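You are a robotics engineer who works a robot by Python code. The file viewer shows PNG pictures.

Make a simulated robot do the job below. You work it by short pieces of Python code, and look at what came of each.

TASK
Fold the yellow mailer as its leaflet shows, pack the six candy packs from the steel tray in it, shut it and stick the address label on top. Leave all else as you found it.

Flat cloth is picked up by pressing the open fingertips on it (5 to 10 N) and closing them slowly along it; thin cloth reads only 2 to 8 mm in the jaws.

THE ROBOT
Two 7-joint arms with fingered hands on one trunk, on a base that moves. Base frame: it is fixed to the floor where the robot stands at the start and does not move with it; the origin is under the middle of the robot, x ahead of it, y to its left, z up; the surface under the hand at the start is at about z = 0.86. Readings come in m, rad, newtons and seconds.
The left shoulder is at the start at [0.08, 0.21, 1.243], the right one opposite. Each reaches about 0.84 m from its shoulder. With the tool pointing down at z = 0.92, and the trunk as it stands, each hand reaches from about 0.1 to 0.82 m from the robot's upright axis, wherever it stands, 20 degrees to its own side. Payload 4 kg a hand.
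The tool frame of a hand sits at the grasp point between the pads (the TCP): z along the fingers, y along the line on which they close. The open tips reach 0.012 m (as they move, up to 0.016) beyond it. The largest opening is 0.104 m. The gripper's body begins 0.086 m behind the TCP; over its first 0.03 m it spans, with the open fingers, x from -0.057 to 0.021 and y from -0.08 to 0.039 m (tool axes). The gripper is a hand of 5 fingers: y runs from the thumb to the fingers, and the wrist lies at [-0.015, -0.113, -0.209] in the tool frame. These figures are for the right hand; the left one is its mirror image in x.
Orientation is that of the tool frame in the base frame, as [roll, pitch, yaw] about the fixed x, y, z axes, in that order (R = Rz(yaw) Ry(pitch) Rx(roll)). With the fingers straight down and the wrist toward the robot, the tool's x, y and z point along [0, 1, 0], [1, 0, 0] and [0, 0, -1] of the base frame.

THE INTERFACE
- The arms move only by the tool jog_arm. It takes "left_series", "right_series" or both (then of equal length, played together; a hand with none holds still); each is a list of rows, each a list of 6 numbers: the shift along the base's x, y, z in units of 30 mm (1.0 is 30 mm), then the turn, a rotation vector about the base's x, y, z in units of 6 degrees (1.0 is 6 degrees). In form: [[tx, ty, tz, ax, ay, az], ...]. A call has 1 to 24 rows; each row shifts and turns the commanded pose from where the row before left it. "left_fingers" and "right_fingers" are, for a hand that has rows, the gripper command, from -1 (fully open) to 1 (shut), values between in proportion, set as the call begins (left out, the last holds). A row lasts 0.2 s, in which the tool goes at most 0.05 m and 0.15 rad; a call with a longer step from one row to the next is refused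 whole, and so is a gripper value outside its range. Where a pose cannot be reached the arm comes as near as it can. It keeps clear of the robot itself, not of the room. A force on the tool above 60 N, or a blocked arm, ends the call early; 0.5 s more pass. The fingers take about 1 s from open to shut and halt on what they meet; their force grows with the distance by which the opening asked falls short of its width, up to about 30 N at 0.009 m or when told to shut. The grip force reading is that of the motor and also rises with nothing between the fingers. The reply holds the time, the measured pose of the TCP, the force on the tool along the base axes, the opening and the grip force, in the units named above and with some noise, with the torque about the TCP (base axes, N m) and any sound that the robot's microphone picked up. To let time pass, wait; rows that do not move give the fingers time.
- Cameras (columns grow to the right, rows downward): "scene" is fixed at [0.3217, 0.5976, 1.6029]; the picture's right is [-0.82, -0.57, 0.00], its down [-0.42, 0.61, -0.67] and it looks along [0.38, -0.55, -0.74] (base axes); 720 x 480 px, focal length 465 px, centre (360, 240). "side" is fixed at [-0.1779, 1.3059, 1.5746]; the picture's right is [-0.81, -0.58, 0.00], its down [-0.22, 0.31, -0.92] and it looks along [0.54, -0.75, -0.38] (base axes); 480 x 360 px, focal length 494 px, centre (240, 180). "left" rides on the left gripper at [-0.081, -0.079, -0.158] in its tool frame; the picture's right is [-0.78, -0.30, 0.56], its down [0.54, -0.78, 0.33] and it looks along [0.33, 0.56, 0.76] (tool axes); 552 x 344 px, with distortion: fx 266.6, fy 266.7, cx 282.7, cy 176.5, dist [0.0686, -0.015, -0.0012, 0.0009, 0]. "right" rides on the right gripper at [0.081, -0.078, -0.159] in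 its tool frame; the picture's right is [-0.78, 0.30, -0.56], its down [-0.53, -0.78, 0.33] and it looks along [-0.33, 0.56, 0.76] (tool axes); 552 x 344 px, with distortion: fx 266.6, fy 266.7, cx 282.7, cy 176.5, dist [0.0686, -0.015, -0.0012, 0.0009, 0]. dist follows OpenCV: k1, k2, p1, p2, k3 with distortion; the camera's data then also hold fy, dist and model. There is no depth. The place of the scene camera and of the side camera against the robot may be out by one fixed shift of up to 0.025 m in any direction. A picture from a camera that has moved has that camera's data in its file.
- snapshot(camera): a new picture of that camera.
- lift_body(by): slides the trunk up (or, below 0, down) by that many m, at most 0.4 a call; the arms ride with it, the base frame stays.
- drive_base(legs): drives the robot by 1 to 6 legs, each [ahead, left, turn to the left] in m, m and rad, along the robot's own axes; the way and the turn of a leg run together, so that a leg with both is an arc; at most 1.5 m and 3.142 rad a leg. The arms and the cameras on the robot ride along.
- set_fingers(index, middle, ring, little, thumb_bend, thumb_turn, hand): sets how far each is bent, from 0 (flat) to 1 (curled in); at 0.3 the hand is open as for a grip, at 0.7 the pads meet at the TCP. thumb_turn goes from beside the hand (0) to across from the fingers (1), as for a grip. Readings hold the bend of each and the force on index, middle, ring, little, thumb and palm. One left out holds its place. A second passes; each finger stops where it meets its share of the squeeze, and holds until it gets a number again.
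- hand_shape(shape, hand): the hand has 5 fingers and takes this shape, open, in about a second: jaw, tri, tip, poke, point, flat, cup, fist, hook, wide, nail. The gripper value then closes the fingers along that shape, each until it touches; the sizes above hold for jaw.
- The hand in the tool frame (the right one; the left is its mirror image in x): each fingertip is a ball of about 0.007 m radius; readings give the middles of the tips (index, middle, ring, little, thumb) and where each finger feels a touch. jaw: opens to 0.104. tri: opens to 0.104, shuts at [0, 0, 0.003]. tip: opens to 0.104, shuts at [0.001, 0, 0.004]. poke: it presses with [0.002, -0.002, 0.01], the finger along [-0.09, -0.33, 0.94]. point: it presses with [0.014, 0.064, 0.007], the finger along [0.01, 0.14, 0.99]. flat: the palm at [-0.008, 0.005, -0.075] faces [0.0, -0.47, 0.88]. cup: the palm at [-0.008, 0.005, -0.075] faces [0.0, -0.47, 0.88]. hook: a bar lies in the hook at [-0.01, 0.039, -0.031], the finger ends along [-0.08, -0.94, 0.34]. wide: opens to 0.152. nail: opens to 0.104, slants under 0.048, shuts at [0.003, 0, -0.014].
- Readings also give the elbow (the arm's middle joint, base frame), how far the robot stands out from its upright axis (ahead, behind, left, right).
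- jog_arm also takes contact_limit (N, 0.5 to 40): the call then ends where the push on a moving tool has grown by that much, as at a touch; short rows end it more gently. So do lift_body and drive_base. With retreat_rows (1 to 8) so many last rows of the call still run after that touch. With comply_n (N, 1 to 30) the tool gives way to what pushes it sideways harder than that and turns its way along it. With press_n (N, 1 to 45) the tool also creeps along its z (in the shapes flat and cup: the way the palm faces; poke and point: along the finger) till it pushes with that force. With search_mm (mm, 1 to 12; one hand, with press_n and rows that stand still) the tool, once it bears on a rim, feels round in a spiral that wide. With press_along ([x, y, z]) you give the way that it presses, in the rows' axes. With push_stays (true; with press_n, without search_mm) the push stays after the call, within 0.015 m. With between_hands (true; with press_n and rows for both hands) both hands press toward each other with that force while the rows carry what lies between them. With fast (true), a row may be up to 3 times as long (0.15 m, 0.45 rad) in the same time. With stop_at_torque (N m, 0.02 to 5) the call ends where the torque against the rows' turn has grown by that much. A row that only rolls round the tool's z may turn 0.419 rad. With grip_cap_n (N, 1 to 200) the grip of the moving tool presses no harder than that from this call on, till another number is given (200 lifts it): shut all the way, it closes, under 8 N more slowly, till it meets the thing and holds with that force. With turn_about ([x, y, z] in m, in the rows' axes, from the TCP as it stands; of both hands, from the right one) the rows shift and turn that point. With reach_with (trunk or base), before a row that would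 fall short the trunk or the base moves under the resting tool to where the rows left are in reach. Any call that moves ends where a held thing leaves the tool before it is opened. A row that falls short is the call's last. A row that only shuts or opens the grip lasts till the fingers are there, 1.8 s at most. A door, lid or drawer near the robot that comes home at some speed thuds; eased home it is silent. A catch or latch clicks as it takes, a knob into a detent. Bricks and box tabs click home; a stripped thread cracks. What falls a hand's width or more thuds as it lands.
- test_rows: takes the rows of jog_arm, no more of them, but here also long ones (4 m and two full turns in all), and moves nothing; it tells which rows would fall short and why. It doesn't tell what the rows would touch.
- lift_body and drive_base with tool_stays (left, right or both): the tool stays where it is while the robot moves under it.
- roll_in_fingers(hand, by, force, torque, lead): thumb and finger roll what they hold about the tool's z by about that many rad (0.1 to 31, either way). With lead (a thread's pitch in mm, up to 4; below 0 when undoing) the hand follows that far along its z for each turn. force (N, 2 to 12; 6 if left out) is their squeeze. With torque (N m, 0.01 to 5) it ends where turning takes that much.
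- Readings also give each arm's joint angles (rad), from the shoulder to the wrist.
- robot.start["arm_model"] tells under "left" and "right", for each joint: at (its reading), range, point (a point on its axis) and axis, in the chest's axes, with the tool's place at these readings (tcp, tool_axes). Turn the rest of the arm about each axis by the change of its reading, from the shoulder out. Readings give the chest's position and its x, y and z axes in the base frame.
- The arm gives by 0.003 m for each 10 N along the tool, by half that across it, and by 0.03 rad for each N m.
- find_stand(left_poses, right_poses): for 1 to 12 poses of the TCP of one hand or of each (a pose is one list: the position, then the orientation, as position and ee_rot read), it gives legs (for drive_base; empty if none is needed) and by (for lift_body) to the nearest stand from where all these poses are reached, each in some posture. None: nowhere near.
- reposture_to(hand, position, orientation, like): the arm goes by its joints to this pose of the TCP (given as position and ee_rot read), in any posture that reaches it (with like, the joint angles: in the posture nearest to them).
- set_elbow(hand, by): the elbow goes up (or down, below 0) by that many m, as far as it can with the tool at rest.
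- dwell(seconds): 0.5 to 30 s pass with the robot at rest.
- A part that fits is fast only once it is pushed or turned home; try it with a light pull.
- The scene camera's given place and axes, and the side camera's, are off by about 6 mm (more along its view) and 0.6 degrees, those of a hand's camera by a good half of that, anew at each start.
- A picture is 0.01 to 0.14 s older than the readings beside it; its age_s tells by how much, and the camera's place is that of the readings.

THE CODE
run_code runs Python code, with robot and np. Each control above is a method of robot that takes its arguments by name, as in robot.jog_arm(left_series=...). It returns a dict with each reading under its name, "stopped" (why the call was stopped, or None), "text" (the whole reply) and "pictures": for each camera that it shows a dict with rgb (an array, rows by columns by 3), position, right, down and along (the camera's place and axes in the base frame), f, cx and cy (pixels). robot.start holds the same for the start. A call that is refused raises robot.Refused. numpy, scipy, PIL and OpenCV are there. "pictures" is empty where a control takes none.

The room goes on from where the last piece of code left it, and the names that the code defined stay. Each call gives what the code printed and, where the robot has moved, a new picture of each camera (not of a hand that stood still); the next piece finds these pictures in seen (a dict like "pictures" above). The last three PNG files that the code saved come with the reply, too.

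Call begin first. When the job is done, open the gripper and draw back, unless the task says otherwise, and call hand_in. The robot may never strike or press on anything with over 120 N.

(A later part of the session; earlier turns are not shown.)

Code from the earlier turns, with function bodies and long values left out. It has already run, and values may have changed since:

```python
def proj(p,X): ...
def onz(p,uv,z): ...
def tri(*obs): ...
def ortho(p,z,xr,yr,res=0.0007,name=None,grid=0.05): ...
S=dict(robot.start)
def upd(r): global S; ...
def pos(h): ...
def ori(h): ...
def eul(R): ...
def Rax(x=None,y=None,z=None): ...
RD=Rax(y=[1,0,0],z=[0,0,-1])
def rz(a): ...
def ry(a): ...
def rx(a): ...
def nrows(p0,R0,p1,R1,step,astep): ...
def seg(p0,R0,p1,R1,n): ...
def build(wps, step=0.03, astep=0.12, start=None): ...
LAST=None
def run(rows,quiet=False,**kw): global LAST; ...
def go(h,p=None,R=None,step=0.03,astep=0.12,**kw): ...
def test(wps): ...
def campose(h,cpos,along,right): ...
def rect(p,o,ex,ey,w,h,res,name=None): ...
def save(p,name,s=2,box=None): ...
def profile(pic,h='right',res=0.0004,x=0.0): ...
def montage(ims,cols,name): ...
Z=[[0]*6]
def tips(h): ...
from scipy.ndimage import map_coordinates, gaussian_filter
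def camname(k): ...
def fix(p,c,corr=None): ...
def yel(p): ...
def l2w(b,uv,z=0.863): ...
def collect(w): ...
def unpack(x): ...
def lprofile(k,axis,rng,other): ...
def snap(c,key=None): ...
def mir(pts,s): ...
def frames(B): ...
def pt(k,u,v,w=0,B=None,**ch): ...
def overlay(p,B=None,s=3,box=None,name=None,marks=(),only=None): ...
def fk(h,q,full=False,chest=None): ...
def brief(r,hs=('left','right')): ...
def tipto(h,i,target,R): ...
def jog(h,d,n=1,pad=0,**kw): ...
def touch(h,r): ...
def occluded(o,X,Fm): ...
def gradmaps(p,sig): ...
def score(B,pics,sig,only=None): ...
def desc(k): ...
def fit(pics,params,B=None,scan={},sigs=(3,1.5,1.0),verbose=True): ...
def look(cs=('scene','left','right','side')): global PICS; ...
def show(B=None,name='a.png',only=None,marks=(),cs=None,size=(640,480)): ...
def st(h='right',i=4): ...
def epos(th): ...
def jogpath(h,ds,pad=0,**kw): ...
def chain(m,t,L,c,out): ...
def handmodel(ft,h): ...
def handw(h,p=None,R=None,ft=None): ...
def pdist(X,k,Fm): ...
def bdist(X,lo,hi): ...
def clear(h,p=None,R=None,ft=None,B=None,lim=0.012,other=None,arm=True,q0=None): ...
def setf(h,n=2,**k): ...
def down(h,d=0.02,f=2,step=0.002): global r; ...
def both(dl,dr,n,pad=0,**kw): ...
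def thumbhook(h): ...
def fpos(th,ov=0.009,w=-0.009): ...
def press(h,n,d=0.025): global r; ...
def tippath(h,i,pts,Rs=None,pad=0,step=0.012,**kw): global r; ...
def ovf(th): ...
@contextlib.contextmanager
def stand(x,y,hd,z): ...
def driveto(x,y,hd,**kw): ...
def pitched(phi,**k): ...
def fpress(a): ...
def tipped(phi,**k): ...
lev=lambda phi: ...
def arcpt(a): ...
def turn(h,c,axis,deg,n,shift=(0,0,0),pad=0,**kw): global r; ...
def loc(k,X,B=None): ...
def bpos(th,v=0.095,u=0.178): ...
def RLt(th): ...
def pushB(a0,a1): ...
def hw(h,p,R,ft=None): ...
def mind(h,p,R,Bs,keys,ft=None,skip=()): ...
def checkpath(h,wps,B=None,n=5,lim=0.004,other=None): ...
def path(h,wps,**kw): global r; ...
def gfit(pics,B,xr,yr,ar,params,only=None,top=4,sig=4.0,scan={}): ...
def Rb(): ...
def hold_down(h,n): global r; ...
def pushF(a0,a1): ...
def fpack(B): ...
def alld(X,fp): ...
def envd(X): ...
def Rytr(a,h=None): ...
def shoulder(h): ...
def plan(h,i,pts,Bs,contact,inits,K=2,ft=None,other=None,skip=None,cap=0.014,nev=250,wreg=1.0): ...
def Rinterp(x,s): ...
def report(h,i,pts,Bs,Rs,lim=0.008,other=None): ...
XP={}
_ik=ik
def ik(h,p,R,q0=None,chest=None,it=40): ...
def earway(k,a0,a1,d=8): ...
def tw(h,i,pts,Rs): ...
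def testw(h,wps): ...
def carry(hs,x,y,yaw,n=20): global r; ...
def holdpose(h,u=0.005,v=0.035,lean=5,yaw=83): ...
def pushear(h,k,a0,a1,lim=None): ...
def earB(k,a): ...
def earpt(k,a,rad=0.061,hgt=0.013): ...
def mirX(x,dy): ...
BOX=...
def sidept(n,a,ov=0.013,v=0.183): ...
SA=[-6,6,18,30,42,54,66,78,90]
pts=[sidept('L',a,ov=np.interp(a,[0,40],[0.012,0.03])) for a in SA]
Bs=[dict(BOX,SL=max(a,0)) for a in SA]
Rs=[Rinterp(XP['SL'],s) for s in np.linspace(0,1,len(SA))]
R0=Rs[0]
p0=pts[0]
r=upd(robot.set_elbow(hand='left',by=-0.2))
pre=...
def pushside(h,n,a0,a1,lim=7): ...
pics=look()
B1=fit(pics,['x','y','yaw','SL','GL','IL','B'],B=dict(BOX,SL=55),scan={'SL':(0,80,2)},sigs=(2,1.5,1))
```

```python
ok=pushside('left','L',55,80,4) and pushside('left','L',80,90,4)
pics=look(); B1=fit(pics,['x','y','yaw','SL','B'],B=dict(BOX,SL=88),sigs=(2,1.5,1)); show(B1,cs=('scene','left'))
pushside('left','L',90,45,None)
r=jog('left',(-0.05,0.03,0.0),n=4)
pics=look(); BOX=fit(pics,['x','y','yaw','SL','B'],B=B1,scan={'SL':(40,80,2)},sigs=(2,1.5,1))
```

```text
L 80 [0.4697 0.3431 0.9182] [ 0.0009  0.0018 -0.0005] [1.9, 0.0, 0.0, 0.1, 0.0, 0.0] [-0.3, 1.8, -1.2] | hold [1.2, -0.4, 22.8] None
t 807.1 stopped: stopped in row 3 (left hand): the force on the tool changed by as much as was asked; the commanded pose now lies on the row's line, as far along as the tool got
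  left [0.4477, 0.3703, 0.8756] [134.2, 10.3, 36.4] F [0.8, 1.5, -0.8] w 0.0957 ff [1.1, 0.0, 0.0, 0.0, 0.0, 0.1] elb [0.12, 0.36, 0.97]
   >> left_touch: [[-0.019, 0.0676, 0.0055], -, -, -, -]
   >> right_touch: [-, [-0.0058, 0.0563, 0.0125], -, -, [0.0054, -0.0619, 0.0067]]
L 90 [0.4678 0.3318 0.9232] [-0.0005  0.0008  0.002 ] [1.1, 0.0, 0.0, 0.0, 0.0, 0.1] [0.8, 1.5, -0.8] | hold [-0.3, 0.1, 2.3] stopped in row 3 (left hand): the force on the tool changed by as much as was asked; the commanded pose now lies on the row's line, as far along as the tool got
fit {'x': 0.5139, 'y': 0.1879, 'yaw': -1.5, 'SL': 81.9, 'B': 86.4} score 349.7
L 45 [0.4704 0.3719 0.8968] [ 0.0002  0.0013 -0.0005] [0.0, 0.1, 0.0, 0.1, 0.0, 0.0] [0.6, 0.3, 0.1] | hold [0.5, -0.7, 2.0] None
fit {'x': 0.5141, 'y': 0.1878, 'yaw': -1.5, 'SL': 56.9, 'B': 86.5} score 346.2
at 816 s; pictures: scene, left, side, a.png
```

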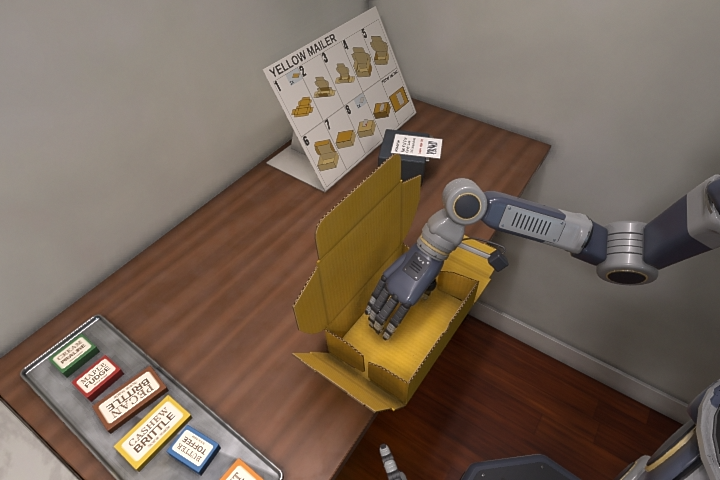

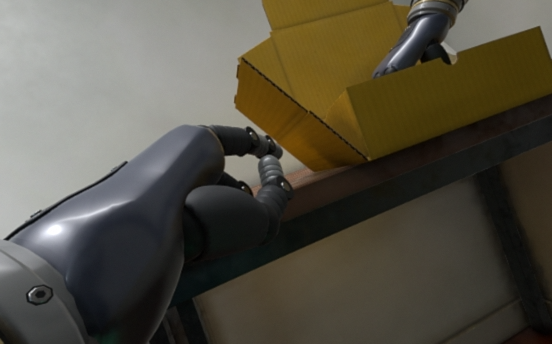

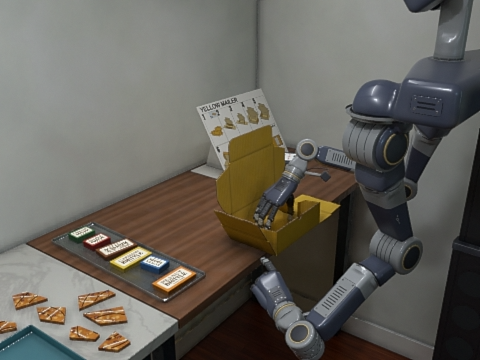

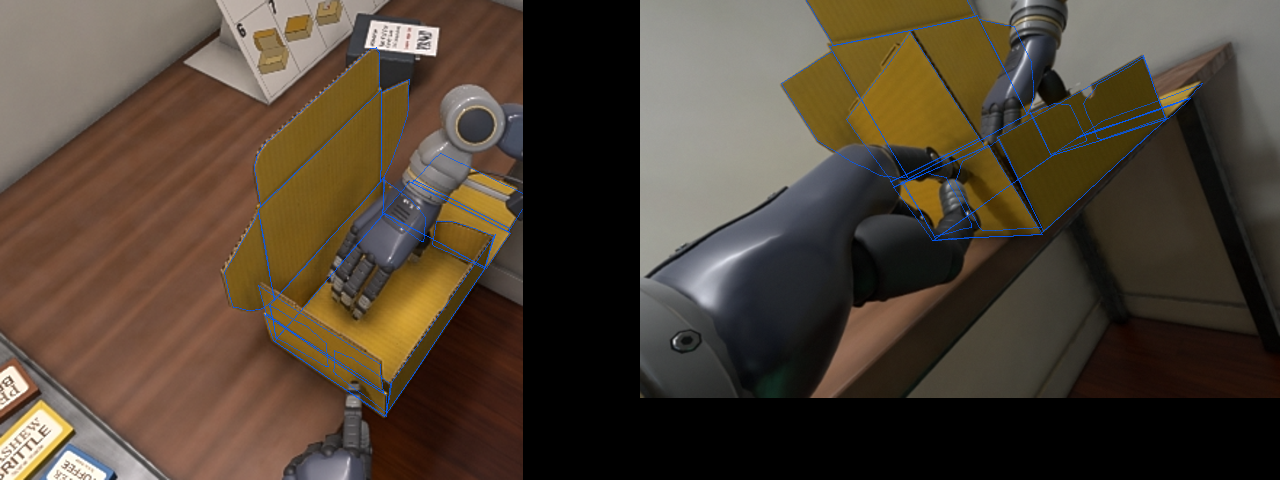

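```python
wr=[(pos('right')+[-0.008,0.005,0.10],ori('right')),(pos('right')+[-0.05,-0.17,0.12],rz(55)*ry(-10)*RD)]
checkpath('right',wr,lim=0.006); path('right',wr[:1],step=0.02); path('right',wr[1:])
wl=[(pos('left')+[0.0,0.0,0.12],rz(-55)*ry(-20)*RD),((0.40,0.36,1.06),rz(-60)*RD)]
checkpath('left',wl,lim=0.006); path('left',wl)
upd(robot.hand_shape(shape='jaw',hand='left')); upd(robot.hand_shape(shape='point',hand='right')); upd(robot.dwell(seconds=2))
driveto(0.03,0.17,0)
pics=look(); BOX=fit(pics,['x','y','yaw','F','B','eBR','eFR','SL'],sigs=(1.5,1))
hold,RLh=holdpose('left',u=0.0,v=0.046,lean=4,yaw=66)
wl=[(hold+[-0.02,0,0.16],RLh),(hold+[0,0,0.012],RLh)]
checkpath('left',wl,lim=0.008); print(clear('left',hold,RLh,lim=0.02)); print([loc('base',hold+RLh.apply(t)) for t in S['left_fingertips']])
show(cs=('left','right'),size=(800,500))
```

```text
left 0 0.8  j6:-1.89
   left 0 1.0  j6:-1.97
   left 1 0.2  j6:-1.99
   left 1 0.4  j6:-2.00
   left 1 0.6  j6:-2.00
   left 1 0.8  j6:-2.00
   left 1 1.0  j6:-2.00
stand [0.0301, 0.1709, 0.002] [0.0325, 0.1704, 1.2719] None
fit {'x': 0.514, 'y': 0.1875, 'yaw': -1.0, 'F': 93.0, 'B': 86.6, 'eBR': 101.5, 'eFR': 94.5, 'SL': 57.4} score 435.7
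   left 0 0.2  j6:-1.99
   left 0 0.4  j6:-1.90
   left 1 1.0 eFL/tD:8
base/tD:1 table/tD:4 eFL/tD:8 B/lD:13 SL/tD:16
[array([ 0.0178, -0.0105,  0.011 ]), array([ 0.0346, -0.0037,  0.0107]), array([0.0499, 0.0023, 0.0146]), array([0.0591, 0.0136, 0.0334]), array([-0.0239,  0.1001,  0.0099])]
at 835 s; pictures: scene, right, left, side, a.png
```

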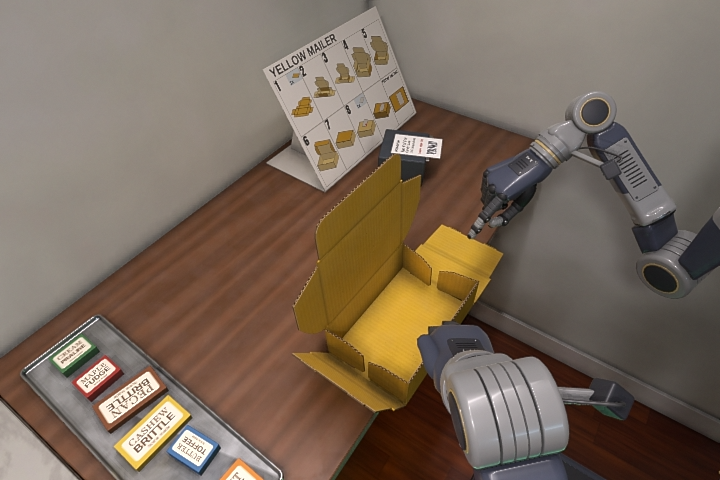

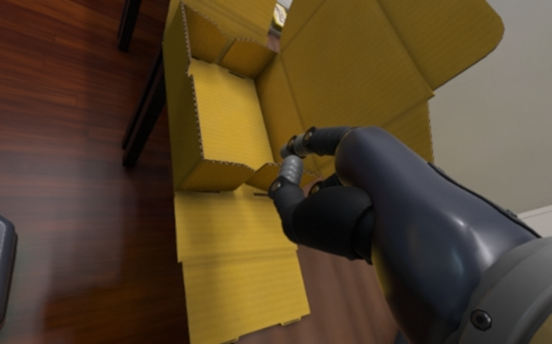

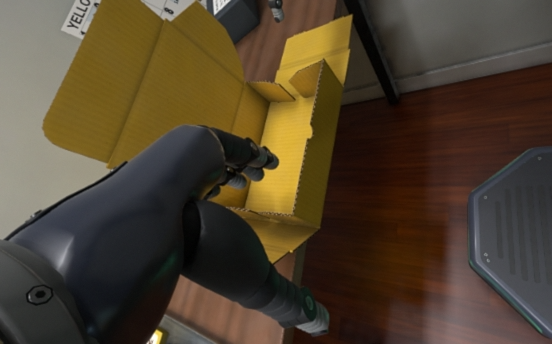

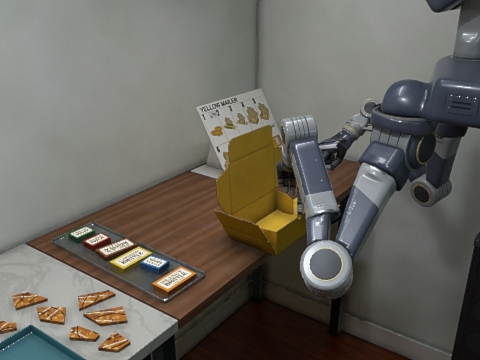

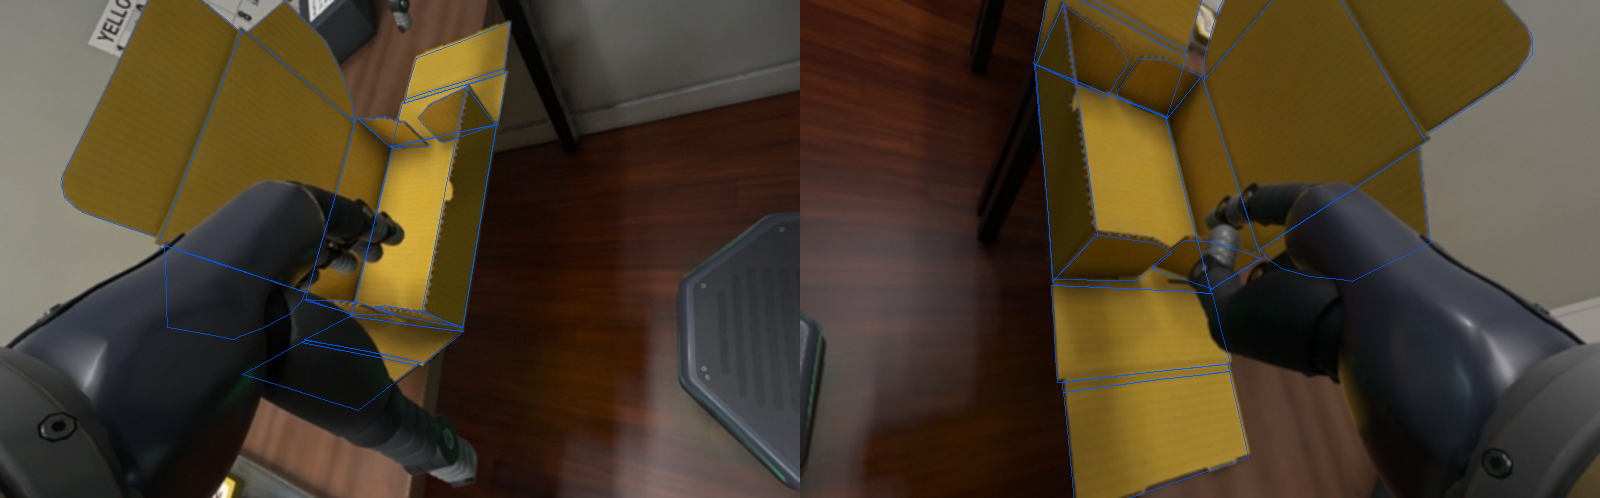

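```python
BOX.update(F=91.5)
path('left',wl[:1]); path('left',wl[1:],step=0.015)
def hold2(h,n=22):
    global r
    hold_down(h,n); r=upd(robot.jog_arm(**{h+'_series':Z*4},press_n=n,push_stays=True)); print('  stays',S[h+'_ft_force'],S[h+'_finger forces'])
hold2('left')
pics=look(); BOX=fit(pics,['x','y','yaw'],sigs=(1.5,1))
# nudge eBR outward: finger inside near the top
def einner(k,a,rad=0.045,hgt=0.055): return pt(k,(0.0785+hgt)*(1 if k[1]=='B' else -1),(0.1198+rad)*(1 if k[2]=='L' else -1),0.009,B=dict(BOX,**{k:a}))
Rn=rz(35)*ry(10)*RD
nd=[einner('eBR',112)+[0,0,0.05],einner('eBR',112),einner('eBR',86)]
for p,a in zip(nd,(101,101,86)): print(clear('right',tipto('right',0,p,Rn),Rn,B=dict(BOX,eBR=a),lim=0.012))
Rn2=rz(80)*ry(10)*rx(0)*RD
def finner(a,v=-0.075): return pt('F',-0.1515+0.009,v,0.009,F=a)
for p,a in zip([finner(102)+[0,0,0.04],finner(102),finner(82)],(91,91,82)): print(clear('right',tipto('right',0,p,Rn2),Rn2,B=dict(BOX,F=a),lim=0.012))
```

```text
t 851.1 stopped: None
  left [0.3865, 0.3219, 0.9863] [179.2, -0.5, 31.2] F [0.4, 0.5, 0.4] w 0.097 ff [0.0, 0.1, 0.0, 0.1, 0.0, 0.0] elb [0.13, 0.61, 1.08]
  stays [-0.1, -0.7, 0.0] [0.0, 0.0, 0.0, 0.0, 0.1, 0.1]
fit {'x': 0.5136, 'y': 0.1876, 'yaw': -1.0} score 372.8

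eBR/iM:6
eBR/iD:-1


F/iD:0
at 854 s; pictures: scene, left, side
```

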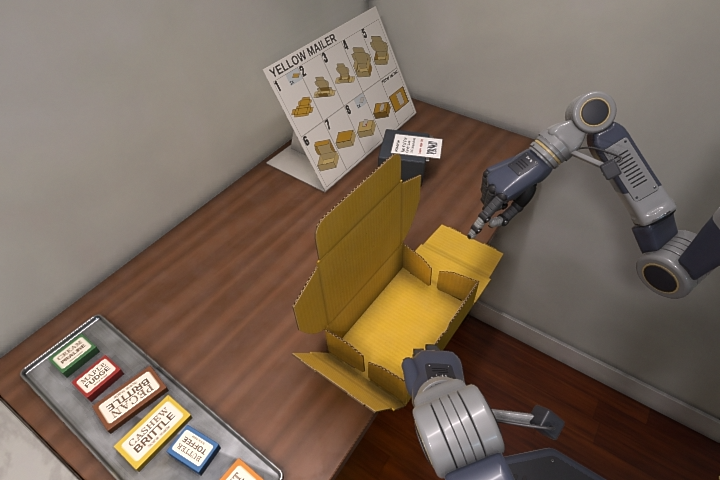

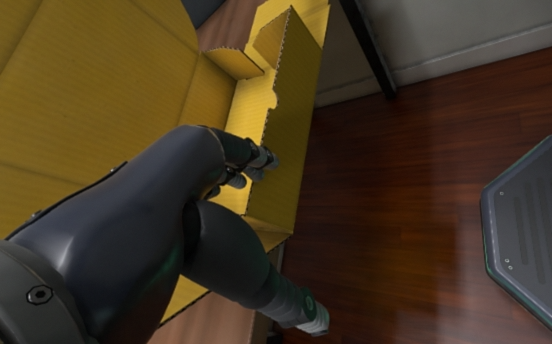

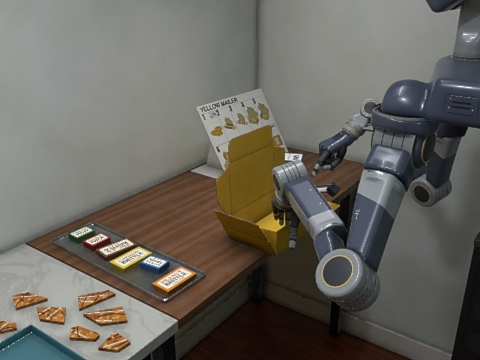

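```python
print(r['text'][-900:]); print(pos('left'),S['left_joint angles'],S['left_elbow']); print(wl[0][0],wl[1][0],hold)
testw('left',[(pos('left')+[0,0,0.08],ori('left'))]+wl)
```

```text
right_ee_rot: [2.964, -0.003, 2.588]
right_ft_force: [-0.7, 0.1, -0.2]
right_mean force: [-0.29, -0.01, -0.06]
right_moment: [-0.01, -0.02, -0.03]
right_gripper_width: 0.0
right_grasp_force: 0.1
right_shape: point
right_bend: [0.28, 1.0, 1.0, 1.0, 0.99, 0.87]
right_finger forces: [0.0, 0.0, 0.0, 0.0, 0.0, 0.1]
right_fingertips: [[0.0147, 0.0633, 0.0004], [-0.0103, -0.0073, -0.0566], [-0.0245, -0.0104, -0.0627], [-0.0372, -0.0095, -0.0674], [0.0184, 0.0309, -0.0261]]
right_joint angles: [0.874, 0.36, -0.567, 1.913, 1.012, -1.768, -0.874]
right_elbow: [0.1584, -0.1112, 0.985]
left joints allow a turn about the tool's z of: [0.349, -4.887]
trunk travel left (down, up): [-0.646, 0.194]
robot x, y, heading: [0.0303, 0.1709, 0.002]
stands out: [0.48, 0.27, 0.511, 0.376]
chest position: [0.0333, 0.1724, 1.272]
chest axes: [[1.0, 0.0014, -0.0018], [-0.0014, 1.0, -0.0002], [0.0018, 0.0002, 1.0]]
[0.3864 0.3215 0.962 ] [-1.684, -0.831, 1.449, 2.147, 1.119, -1.255, -0.405] [0.1155, 0.6025, 1.069]
[0.49485392 0.23354053 1.034     ] [0.51485392 0.23354053 0.886     ] [0.51485392 0.23354053 0.874     ]
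left hand would fall short: row 2, 3 (row 2: joint 1, 2 at its end (1 is at the shoulder); short by 0.128 m and 0.14 rad; another posture of the arm reaches the last pose; with reach_with the robot looks for a place from which the rows are in reach)
at 856 s; pictures: scene, side
```

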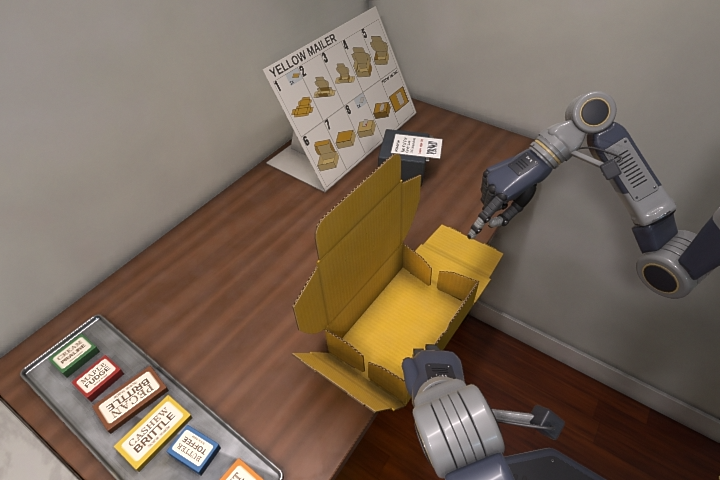

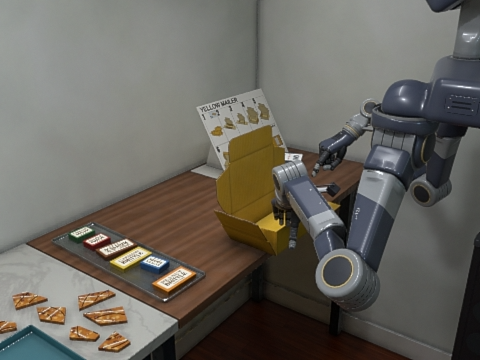

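```python
import re
class Short(Exception): pass
def run(rows,quiet=False,tol=0.004,**kw):
    global LAST
    n=len(next(iter(rows.values())))
    for i in range(0,n,24):
        a={h+'_series':rows[h][i:i+24] for h in rows}
        r=upd(robot.jog_arm(**a,**kw)); LAST=r
        m=re.findall(r'short by ([0-9.]+) m and ([0-9.]+) rad',r['text'])
        if m:
            print('SHORT:',[l for l in r['text'].split('\n') if 'short by' in l])
            if any(float(x)>tol or float(y)>0.06 for x,y in m): brief(r); raise Short()
        if r['stopped']: break
    for k in r:
        if 'sound' in k or 'heard' in k: print('SOUND',r[k])
    if not quiet or r['stopped']: brief(r,tuple(rows))
    return r
r=jog('left',(-0.02,0.06,0.09),n=5); brief(r,('left',))
tgt=np.array([0.42,0.42,1.10]); Rt=rz(-55)*ry(-10)*RD
q,err,pts=_ik('left',tgt,Rt,[0.3,0.6,-0.5,1.8,0.8,-1.7,-0.7]); print(q.round(2),err,pts[3])
try:
    r=upd(robot.reposture_to(hand='left',position=tgt.tolist(),orientation=eul(Rt),like=q.tolist())); brief(r,('left',)); print(S['left_joint angles'])
except robot.Refused as e: print('refused',e)
```

```text
t 859.4 stopped: None
  left [0.3666, 0.3791, 1.0375] [179.3, -0.5, 31.2] F [0.3, -0.2, 0.1] w 0.097 ff [0.0, 0.1, 0.0, 0.0, 0.0, 0.0] elb [0.09, 0.63, 1.1]
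[ 1.02  0.68 -0.5   2.    1.35 -1.96 -0.57] 6.161667275958581e-05 [0.19262397 0.5388029  1.0287648 ]
refused it found no way there; nothing moved
at 860 s; pictures: scene, left, side
```

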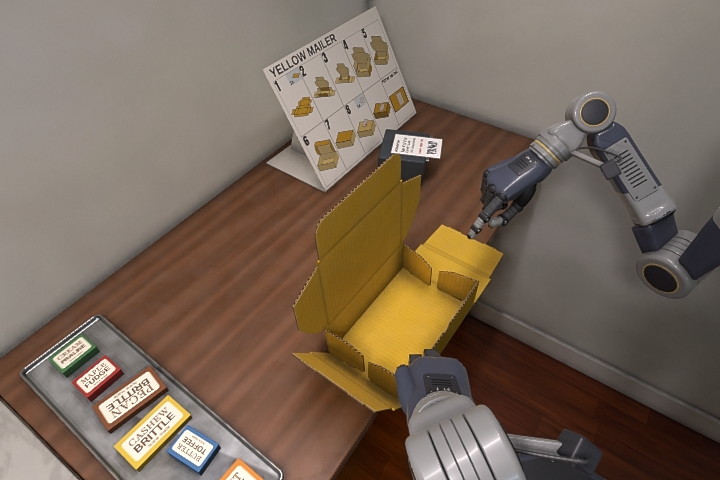

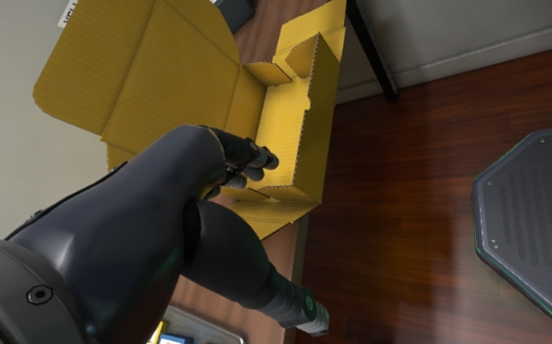

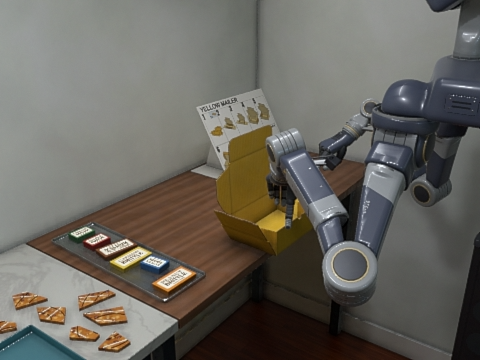

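```python
driveto(-0.2,0.17,0)
r=upd(robot.set_elbow(hand='left',by=-0.2)); print(S['left_joint angles'],S['left_elbow'],pos('left'))
done=False
for tg,Rt in (((0.22,0.38,1.0),rz(-20)*ry(-30)*RD),((0.25,0.38,1.04),rz(-10)*ry(-10)*RD),((0.28,0.36,1.10),RD)):
    q,err,pts=_ik('left',tg,Rt,[0.0,0.6,0,1.8,0.2,-1.5,-0.2]); print(q.round(2),round(err,4),pts[3].round(2))
    try:
        r=upd(robot.reposture_to(hand='left',position=list(tg),orientation=eul(Rt),like=q.tolist())); brief(r,('left',)); print(S['left_joint angles']); done=True; break
    except robot.Refused as e: print('refused',e)
```

```text
stand [-0.2007, 0.1674, 0.01] [-0.2002, 0.1696, 1.2715] None
[-1.838, -0.552, 2.173, 2.218, 1.223, -1.901, -0.567] [-0.0926, 0.5262, 1.0114] [0.1403 0.3776 1.0363]
[ 0.22 -0.26  0.23  2.23  0.86 -1.1  -0.8 ] 0.0 [-0.21  0.36  0.99]
t 869.1 stopped: None
  left [0.2195, 0.3806, 1.0002] [150.3, 0.0, 69.8] F [-0.5, 0.2, 0.4] w 0.097 ff [0.1, 0.0, 0.0, 0.0, 0.0, 0.0] elb [-0.21, 0.35, 0.99]
[0.173, -0.267, 0.276, 2.236, 0.878, -1.103, -0.798]
at 869 s; pictures: scene, right, left, side
```

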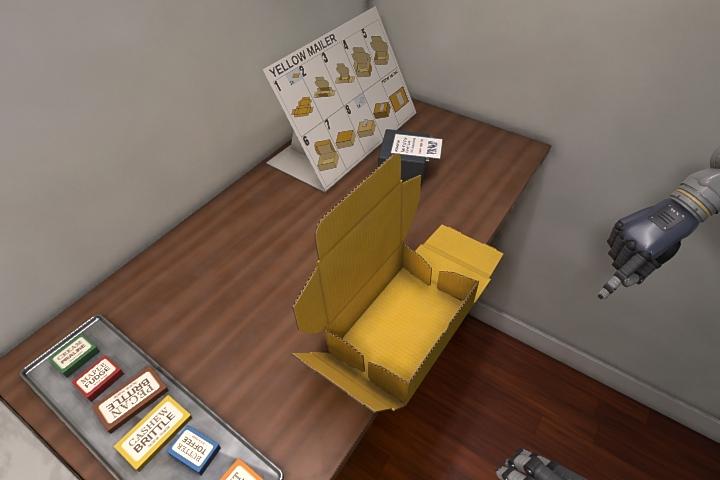

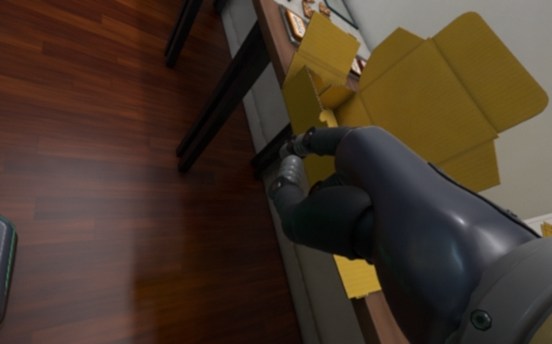

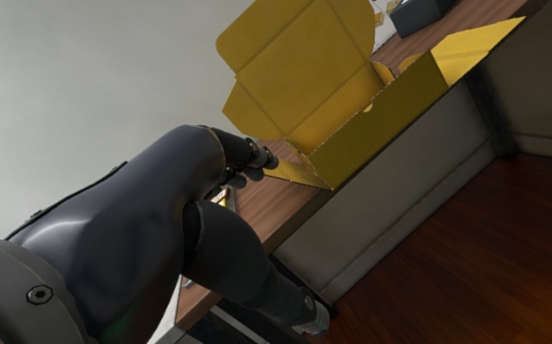

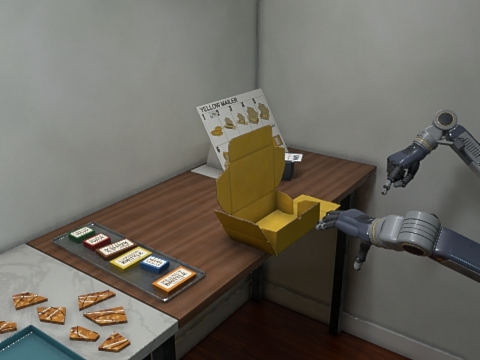

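```python
path('left',[((0.29,0.28,1.06),rz(-20)*ry(-15)*RD),((0.28,0.26,1.06),RLh)]); print(S['left_joint angles'])
driveto(-0.005,0.17,0)
pics=look(); BOX=fit(pics,['x','y','yaw'],sigs=(2,1.5,1))
hold,RLh=holdpose('left',u=0.0,v=0.044,lean=4,yaw=66)
wl=[(hold+[-0.01,0,0.13],RLh),(hold+[0,0,0.012],RLh)]
checkpath('left',wl,lim=0.006)
path('left',wl[:1]); path('left',wl[1:],step=0.015); hold2('left'); print(S['left_joint angles'],S['right_joint angles'])
```

```text
[0.038, 0.674, -0.096, 1.775, 0.691, -1.95, -0.719]
stand [-0.0013, 0.1729, -0.008] [0.0002, 0.1719, 1.2718] None
fit {'x': 0.5129, 'y': 0.1876, 'yaw': -1.1} score 410.6
   left 0 0.2  j6:-1.89
t 889.0 stopped: None
  left [0.5161, 0.2297, 0.8716] [178.4, -4.2, 23.0] F [-2.4, 0.5, 21.2] w 0.0938 ff [0.0, 8.5, 0.1, 0.0, 12.5, 0.0] elb [0.19, 0.38, 0.99]
   >> left_touch: [-, [0.0071, 0.0614, 0.0107], -, -, [-0.0044, -0.0658, 0.0063]]
  stays [-3.1, 0.8, 21.5] [0.1, 8.8, 0.0, 0.0, 12.3, 0.0]
[0.005, 0.428, -0.152, 1.379, 0.599, -1.381, -1.03] [0.873, 0.361, -0.567, 1.909, 1.012, -1.766, -0.876]
at 890 s; pictures: scene, right, left, side
```

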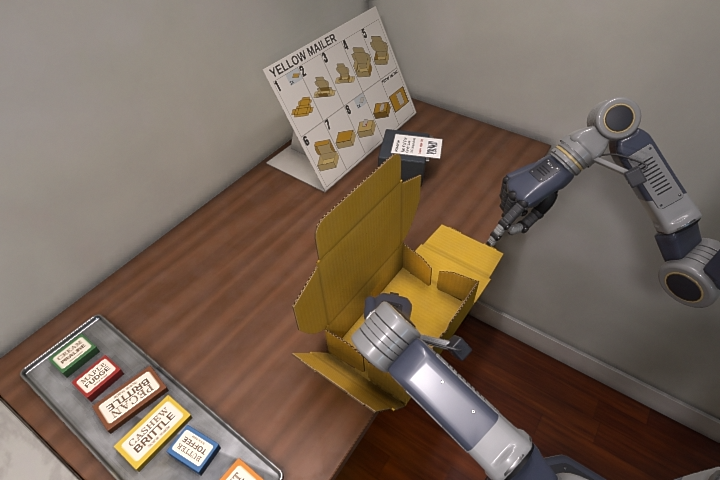

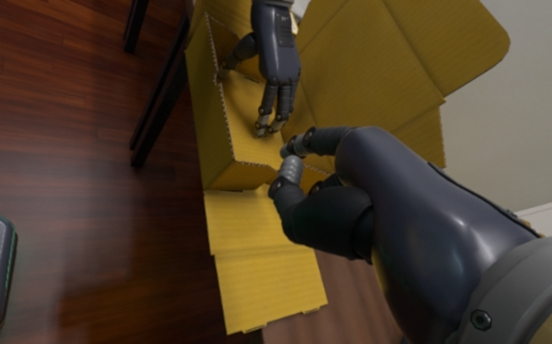

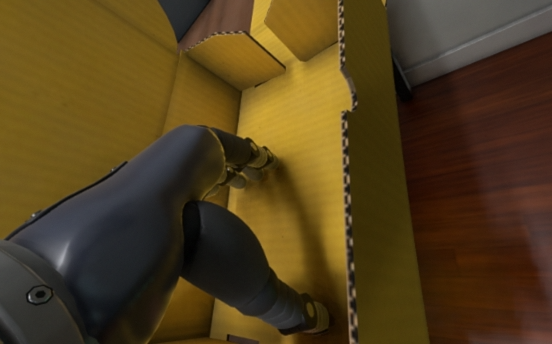

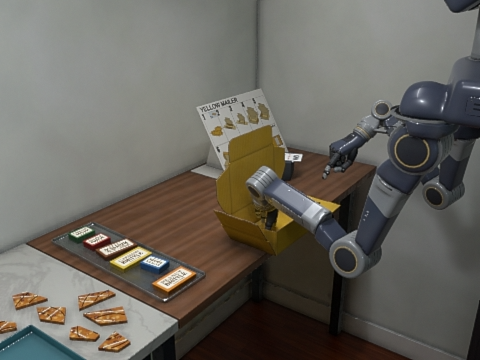

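```python
def edgeang(p,k,A,Bq,rng,B=None):
    a=np.asarray(p['rgb'],float); ch=a[...,1]-a[...,2]; out=[]; vals=np.arange(*rng)
    for t in vals:
        Rm,tt=frames(dict(B or BOX,**{k:t}))[k]; X=np.c_[np.linspace(A,Bq,60),np.zeros(60)]@Rm.T+tt; u=proj(p,X)
        out.append(np.nanmean(map_coordinates(ch,[u[:,1]-0.5,u[:,0]-0.5],order=1,cval=np.nan)))
    out=np.array(out); w=np.maximum(0,(np.nanmin(out)+0.4*(np.nanmedian(out)-np.nanmin(out)))-out); return round(float(np.nansum(vals*w)/np.nansum(w)),1)
pics=look(); BOX=fit(pics,['x','y','yaw'],sigs=(1.5,1))
print('F',edgeang(PICS['left'],'F',(-0.1515,0.02),(-0.1515,0.08),(82,100,0.25)),edgeang(PICS['left'],'F',(-0.1515,-0.02),(-0.1515,-0.08),(82,100,0.25)))
nd=[einner('eBR',114)+[0,0,0.05],einner('eBR',114),einner('eBR',86)]
w=[(pos('right')+[0,0,0.04],ori('right'))]+tw('right',0,nd[:2],[Rn]*2); checkpath('right',w,lim=0.005)
path('right',w[:2]); path('right',w[2:],step=0.01); tippath('right',0,nd[2:],[Rn],step=0.004,pad=1); st('right',0)
tippath('right',0,[einner('eBR',104),einner('eBR',104)+[0,0,0.05]],[Rn]*2)
nf=[finner(104)+[0,0,0.04],finner(104),finner(83)]
w=tw('right',0,nf[:2],[Rn2]*2); checkpath('right',w,lim=0.005)
path('right',w[:1]); path('right',w[1:],step=0.01); tippath('right',0,nf[2:],[Rn2],step=0.003,pad=1); st('right',0)
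tippath('right',0,[finner(98),finner(98)+[0,0,0.05]],[Rn2]*2)
pics=look(); BOX=fit(pics,['x','y','yaw','eBR','eFR','B'],sigs=(2,1.5,1))
print('F',edgeang(PICS['left'],'F',(-0.1515,0.02),(-0.1515,0.08),(80,100,0.25)),edgeang(PICS['left'],'F',(-0.1515,-0.02),(-0.1515,-0.08),(80,100,0.25)))
```

```text
fit {'x': 0.5133, 'y': 0.1873, 'yaw': -1.1} score 333.9
F 90.0 89.9
[0.5491 0.0726 0.9183] [1.0, 0.0, 0.8] 0.2 None None
[0.4371 0.1133 0.9265] [0.5, -0.3, 0.4] 0.7  [[0.0206, 0.061, -0.0007], -, -, -, -] None
fit {'x': 0.5134, 'y': 0.1867, 'yaw': -1.2, 'eBR': 103.3, 'eFR': 93.7, 'B': 86.1} score 290.1
F 86.0 87.5
at 914 s; pictures: scene, right, side
```

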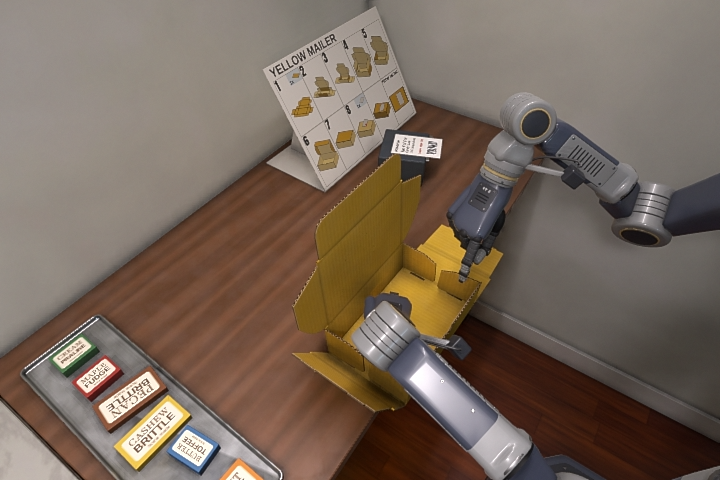

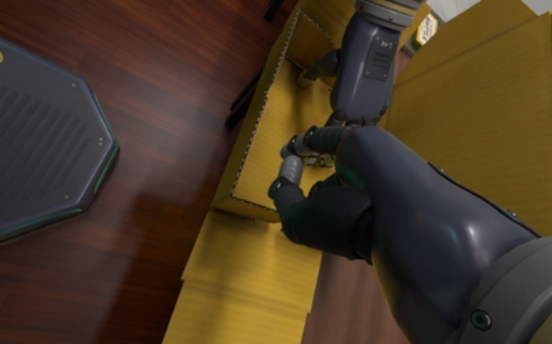

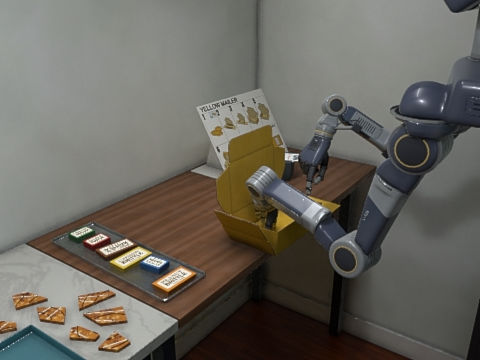

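```python
BOX.update(F=87)
print('eBR',edgeang(PICS['left'],'eBR',(0.1490,0.13),(0.146,0.168),(80,110,0.5)),edgeang(PICS['scene'],'eBR',(0.1490,0.13),(0.146,0.168),(80,110,0.5)))
BOX=fit(pics,['eBR'],scan={'eBR':(80,98,1)},sigs=(1.5,1))
XP['SR']=mirX(XP['SL'],0)
pts=[sidept('R',a,ov=np.interp(a,[0,40],[0.012,0.03])) for a in SA]; Bs=[dict(BOX,SR=max(a,0)) for a in SA]
Rs=[Rinterp(XP['SR'],s) for s in np.linspace(0,1,len(SA))]; report('right',0,pts,Bs,Rs,lim=0.003)
R0=Rs[0]; p0=pts[0]; Rm_=rz(45)*ry(-35)*RD
pre=[(tipto('right',0,p0+[-0.01,-0.03,0.14],Rm_),Rm_),(tipto('right',0,p0+[-0.04,-0.02,0.07],R0),R0),(tipto('right',0,p0+[-0.04,-0.01,-0.004],R0),R0),(tipto('right',0,p0+[0,0,-0.004],R0),R0)]
checkpath('right',pre,lim=0.008); testw('right',pre+tw('right',0,pts,Rs)); show(cs=('left',),size=(900,600))
```

```text
eBR 80.3 104.1
fit {'eBR': 91.1} score 305.9
    [0.442 0.006 0.846] SR/iM:1
    [0.444 0.004 0.859] SR/iM:-5 GR/iM:-2 IR/iM:3
    [0.45  0.005 0.871] SR/iM:-4 GR/iM:-4 IR/iM:-1
    [0.455 0.008 0.884] SR/iM:-1 GR/iM:-1 IR/iM:-0
    [0.46  0.014 0.895] SR/iD:0 GR/iM:2
    [0.46  0.022 0.905] SR/iD:0
    [0.46  0.032 0.912] SR/iD:0
    [0.46  0.043 0.918] SR/iD:0
    [0.461 0.055 0.921] SR/iD:0
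   right 3 1.0 SR/iM:5 GR/iM:8
every row is in reach
at 916 s; pictures: scene, side, a.png
```

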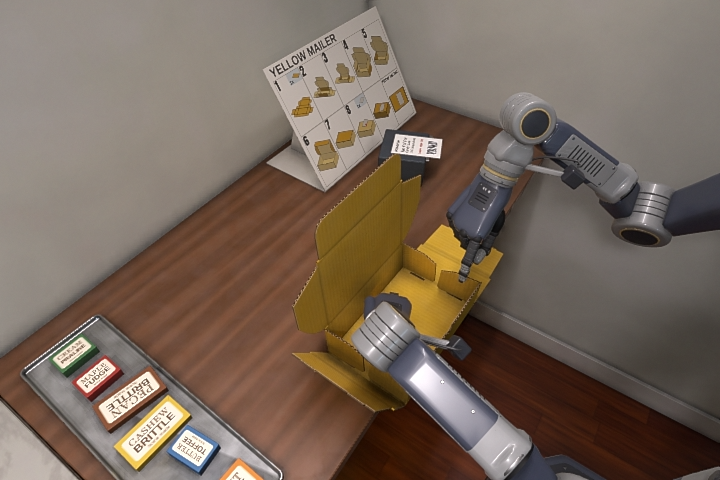

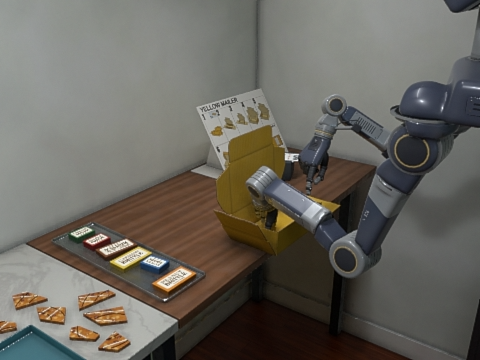

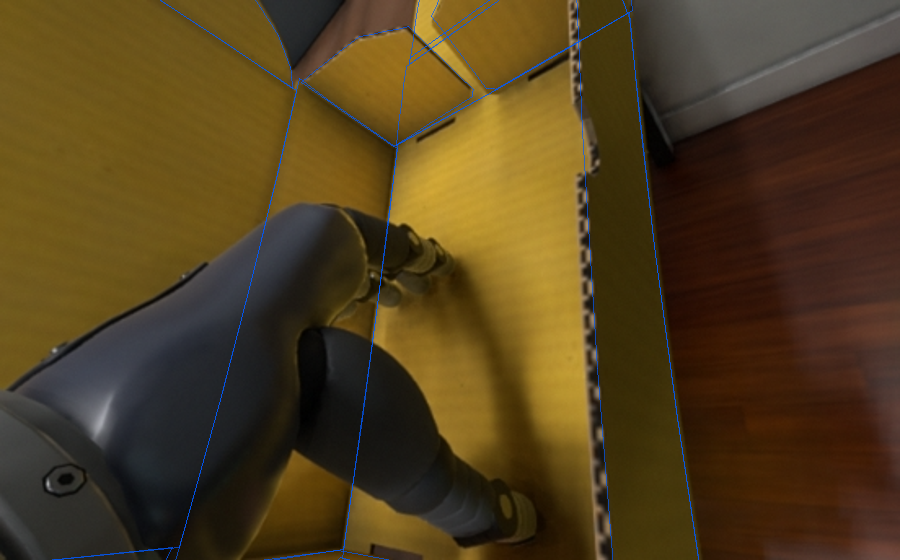

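```python
BOX.update(F=87.7)
path('right',pre[:3]); path('right',pre[3:],step=0.008); print(S['right_joint angles'],S['right_finger forces'])
ok=pushside('right','R',-8,20) and pushside('right','R',20,55) and pushside('right','R',55,80,None) and pushside('right','R',80,88,None)
pics=look(); B1=fit(pics,['x','y','yaw','SR','B'],B=dict(BOX,SR=88),sigs=(2,1.5,1))
pushside('right','R',88,45,None)
r=jog('right',(-0.04,-0.03,0.01),n=4)
pics=look(); BOX=fit(pics,['x','y','yaw','SR','B'],B=B1,scan={'SR':(40,80,2)},sigs=(2,1.5,1)); print(S['right_joint angles']); show(cs=('scene','right'))
```

```text
[1.504, -0.311, -0.517, 0.899, 1.887, -1.445, -2.423] [0.0, 0.0, 0.1, 0.0, 0.0, 0.0]
R 20 [0.4513 0.0065 0.8726] [ 0.0007  0.001  -0.0009] [2.1, 0.1, 0.0, 0.0, 0.0, 0.1] [0.3, 0.5, -2.7] | hold [-1.4, -0.2, 21.0] None
R 55 [0.4593 0.0216 0.9053] [-0.0007 -0.0013  0.    ] [2.2, 0.0, 0.1, 0.1, 0.0, 0.0] [0.2, -1.7, -2.4] | hold [-1.5, 0.3, 22.2] None
R 80 [0.4609 0.0464 0.9225] [0.0004 0.0012 0.0038] [1.5, 0.0, 0.0, 0.0, 0.0, 0.0] [0.4, -1.0, 0.2] | hold [-0.5, 0.6, 22.2] None
R 88 [0.4612 0.0548 0.9193] [ 0.0006  0.0014 -0.0016] [1.4, 0.0, 0.0, 0.0, 0.1, 0.0] [0.7, -2.4, 0.9] | hold [-1.3, 0.6, 22.3] None
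fit {'x': 0.5134, 'y': 0.1886, 'yaw': -1.3, 'SR': 87.6, 'B': 86.3} score 310.4
R 45 [0.4586 0.0144 0.8979] [-0.0013 -0.0016  0.0006] [0.1, 0.0, 0.0, 0.0, 0.1, 0.1] [0.6, -0.1, 0.0] | hold [-1.2, 0.0, 21.6] None
fit {'x': 0.5134, 'y': 0.1874, 'yaw': -1.3, 'SR': 61.9, 'B': 86.3} score 322.2
[1.374, -0.25, -0.36, 1.326, 1.541, -1.585, -1.792]
at 939 s; pictures: scene, right, side, a.png
```

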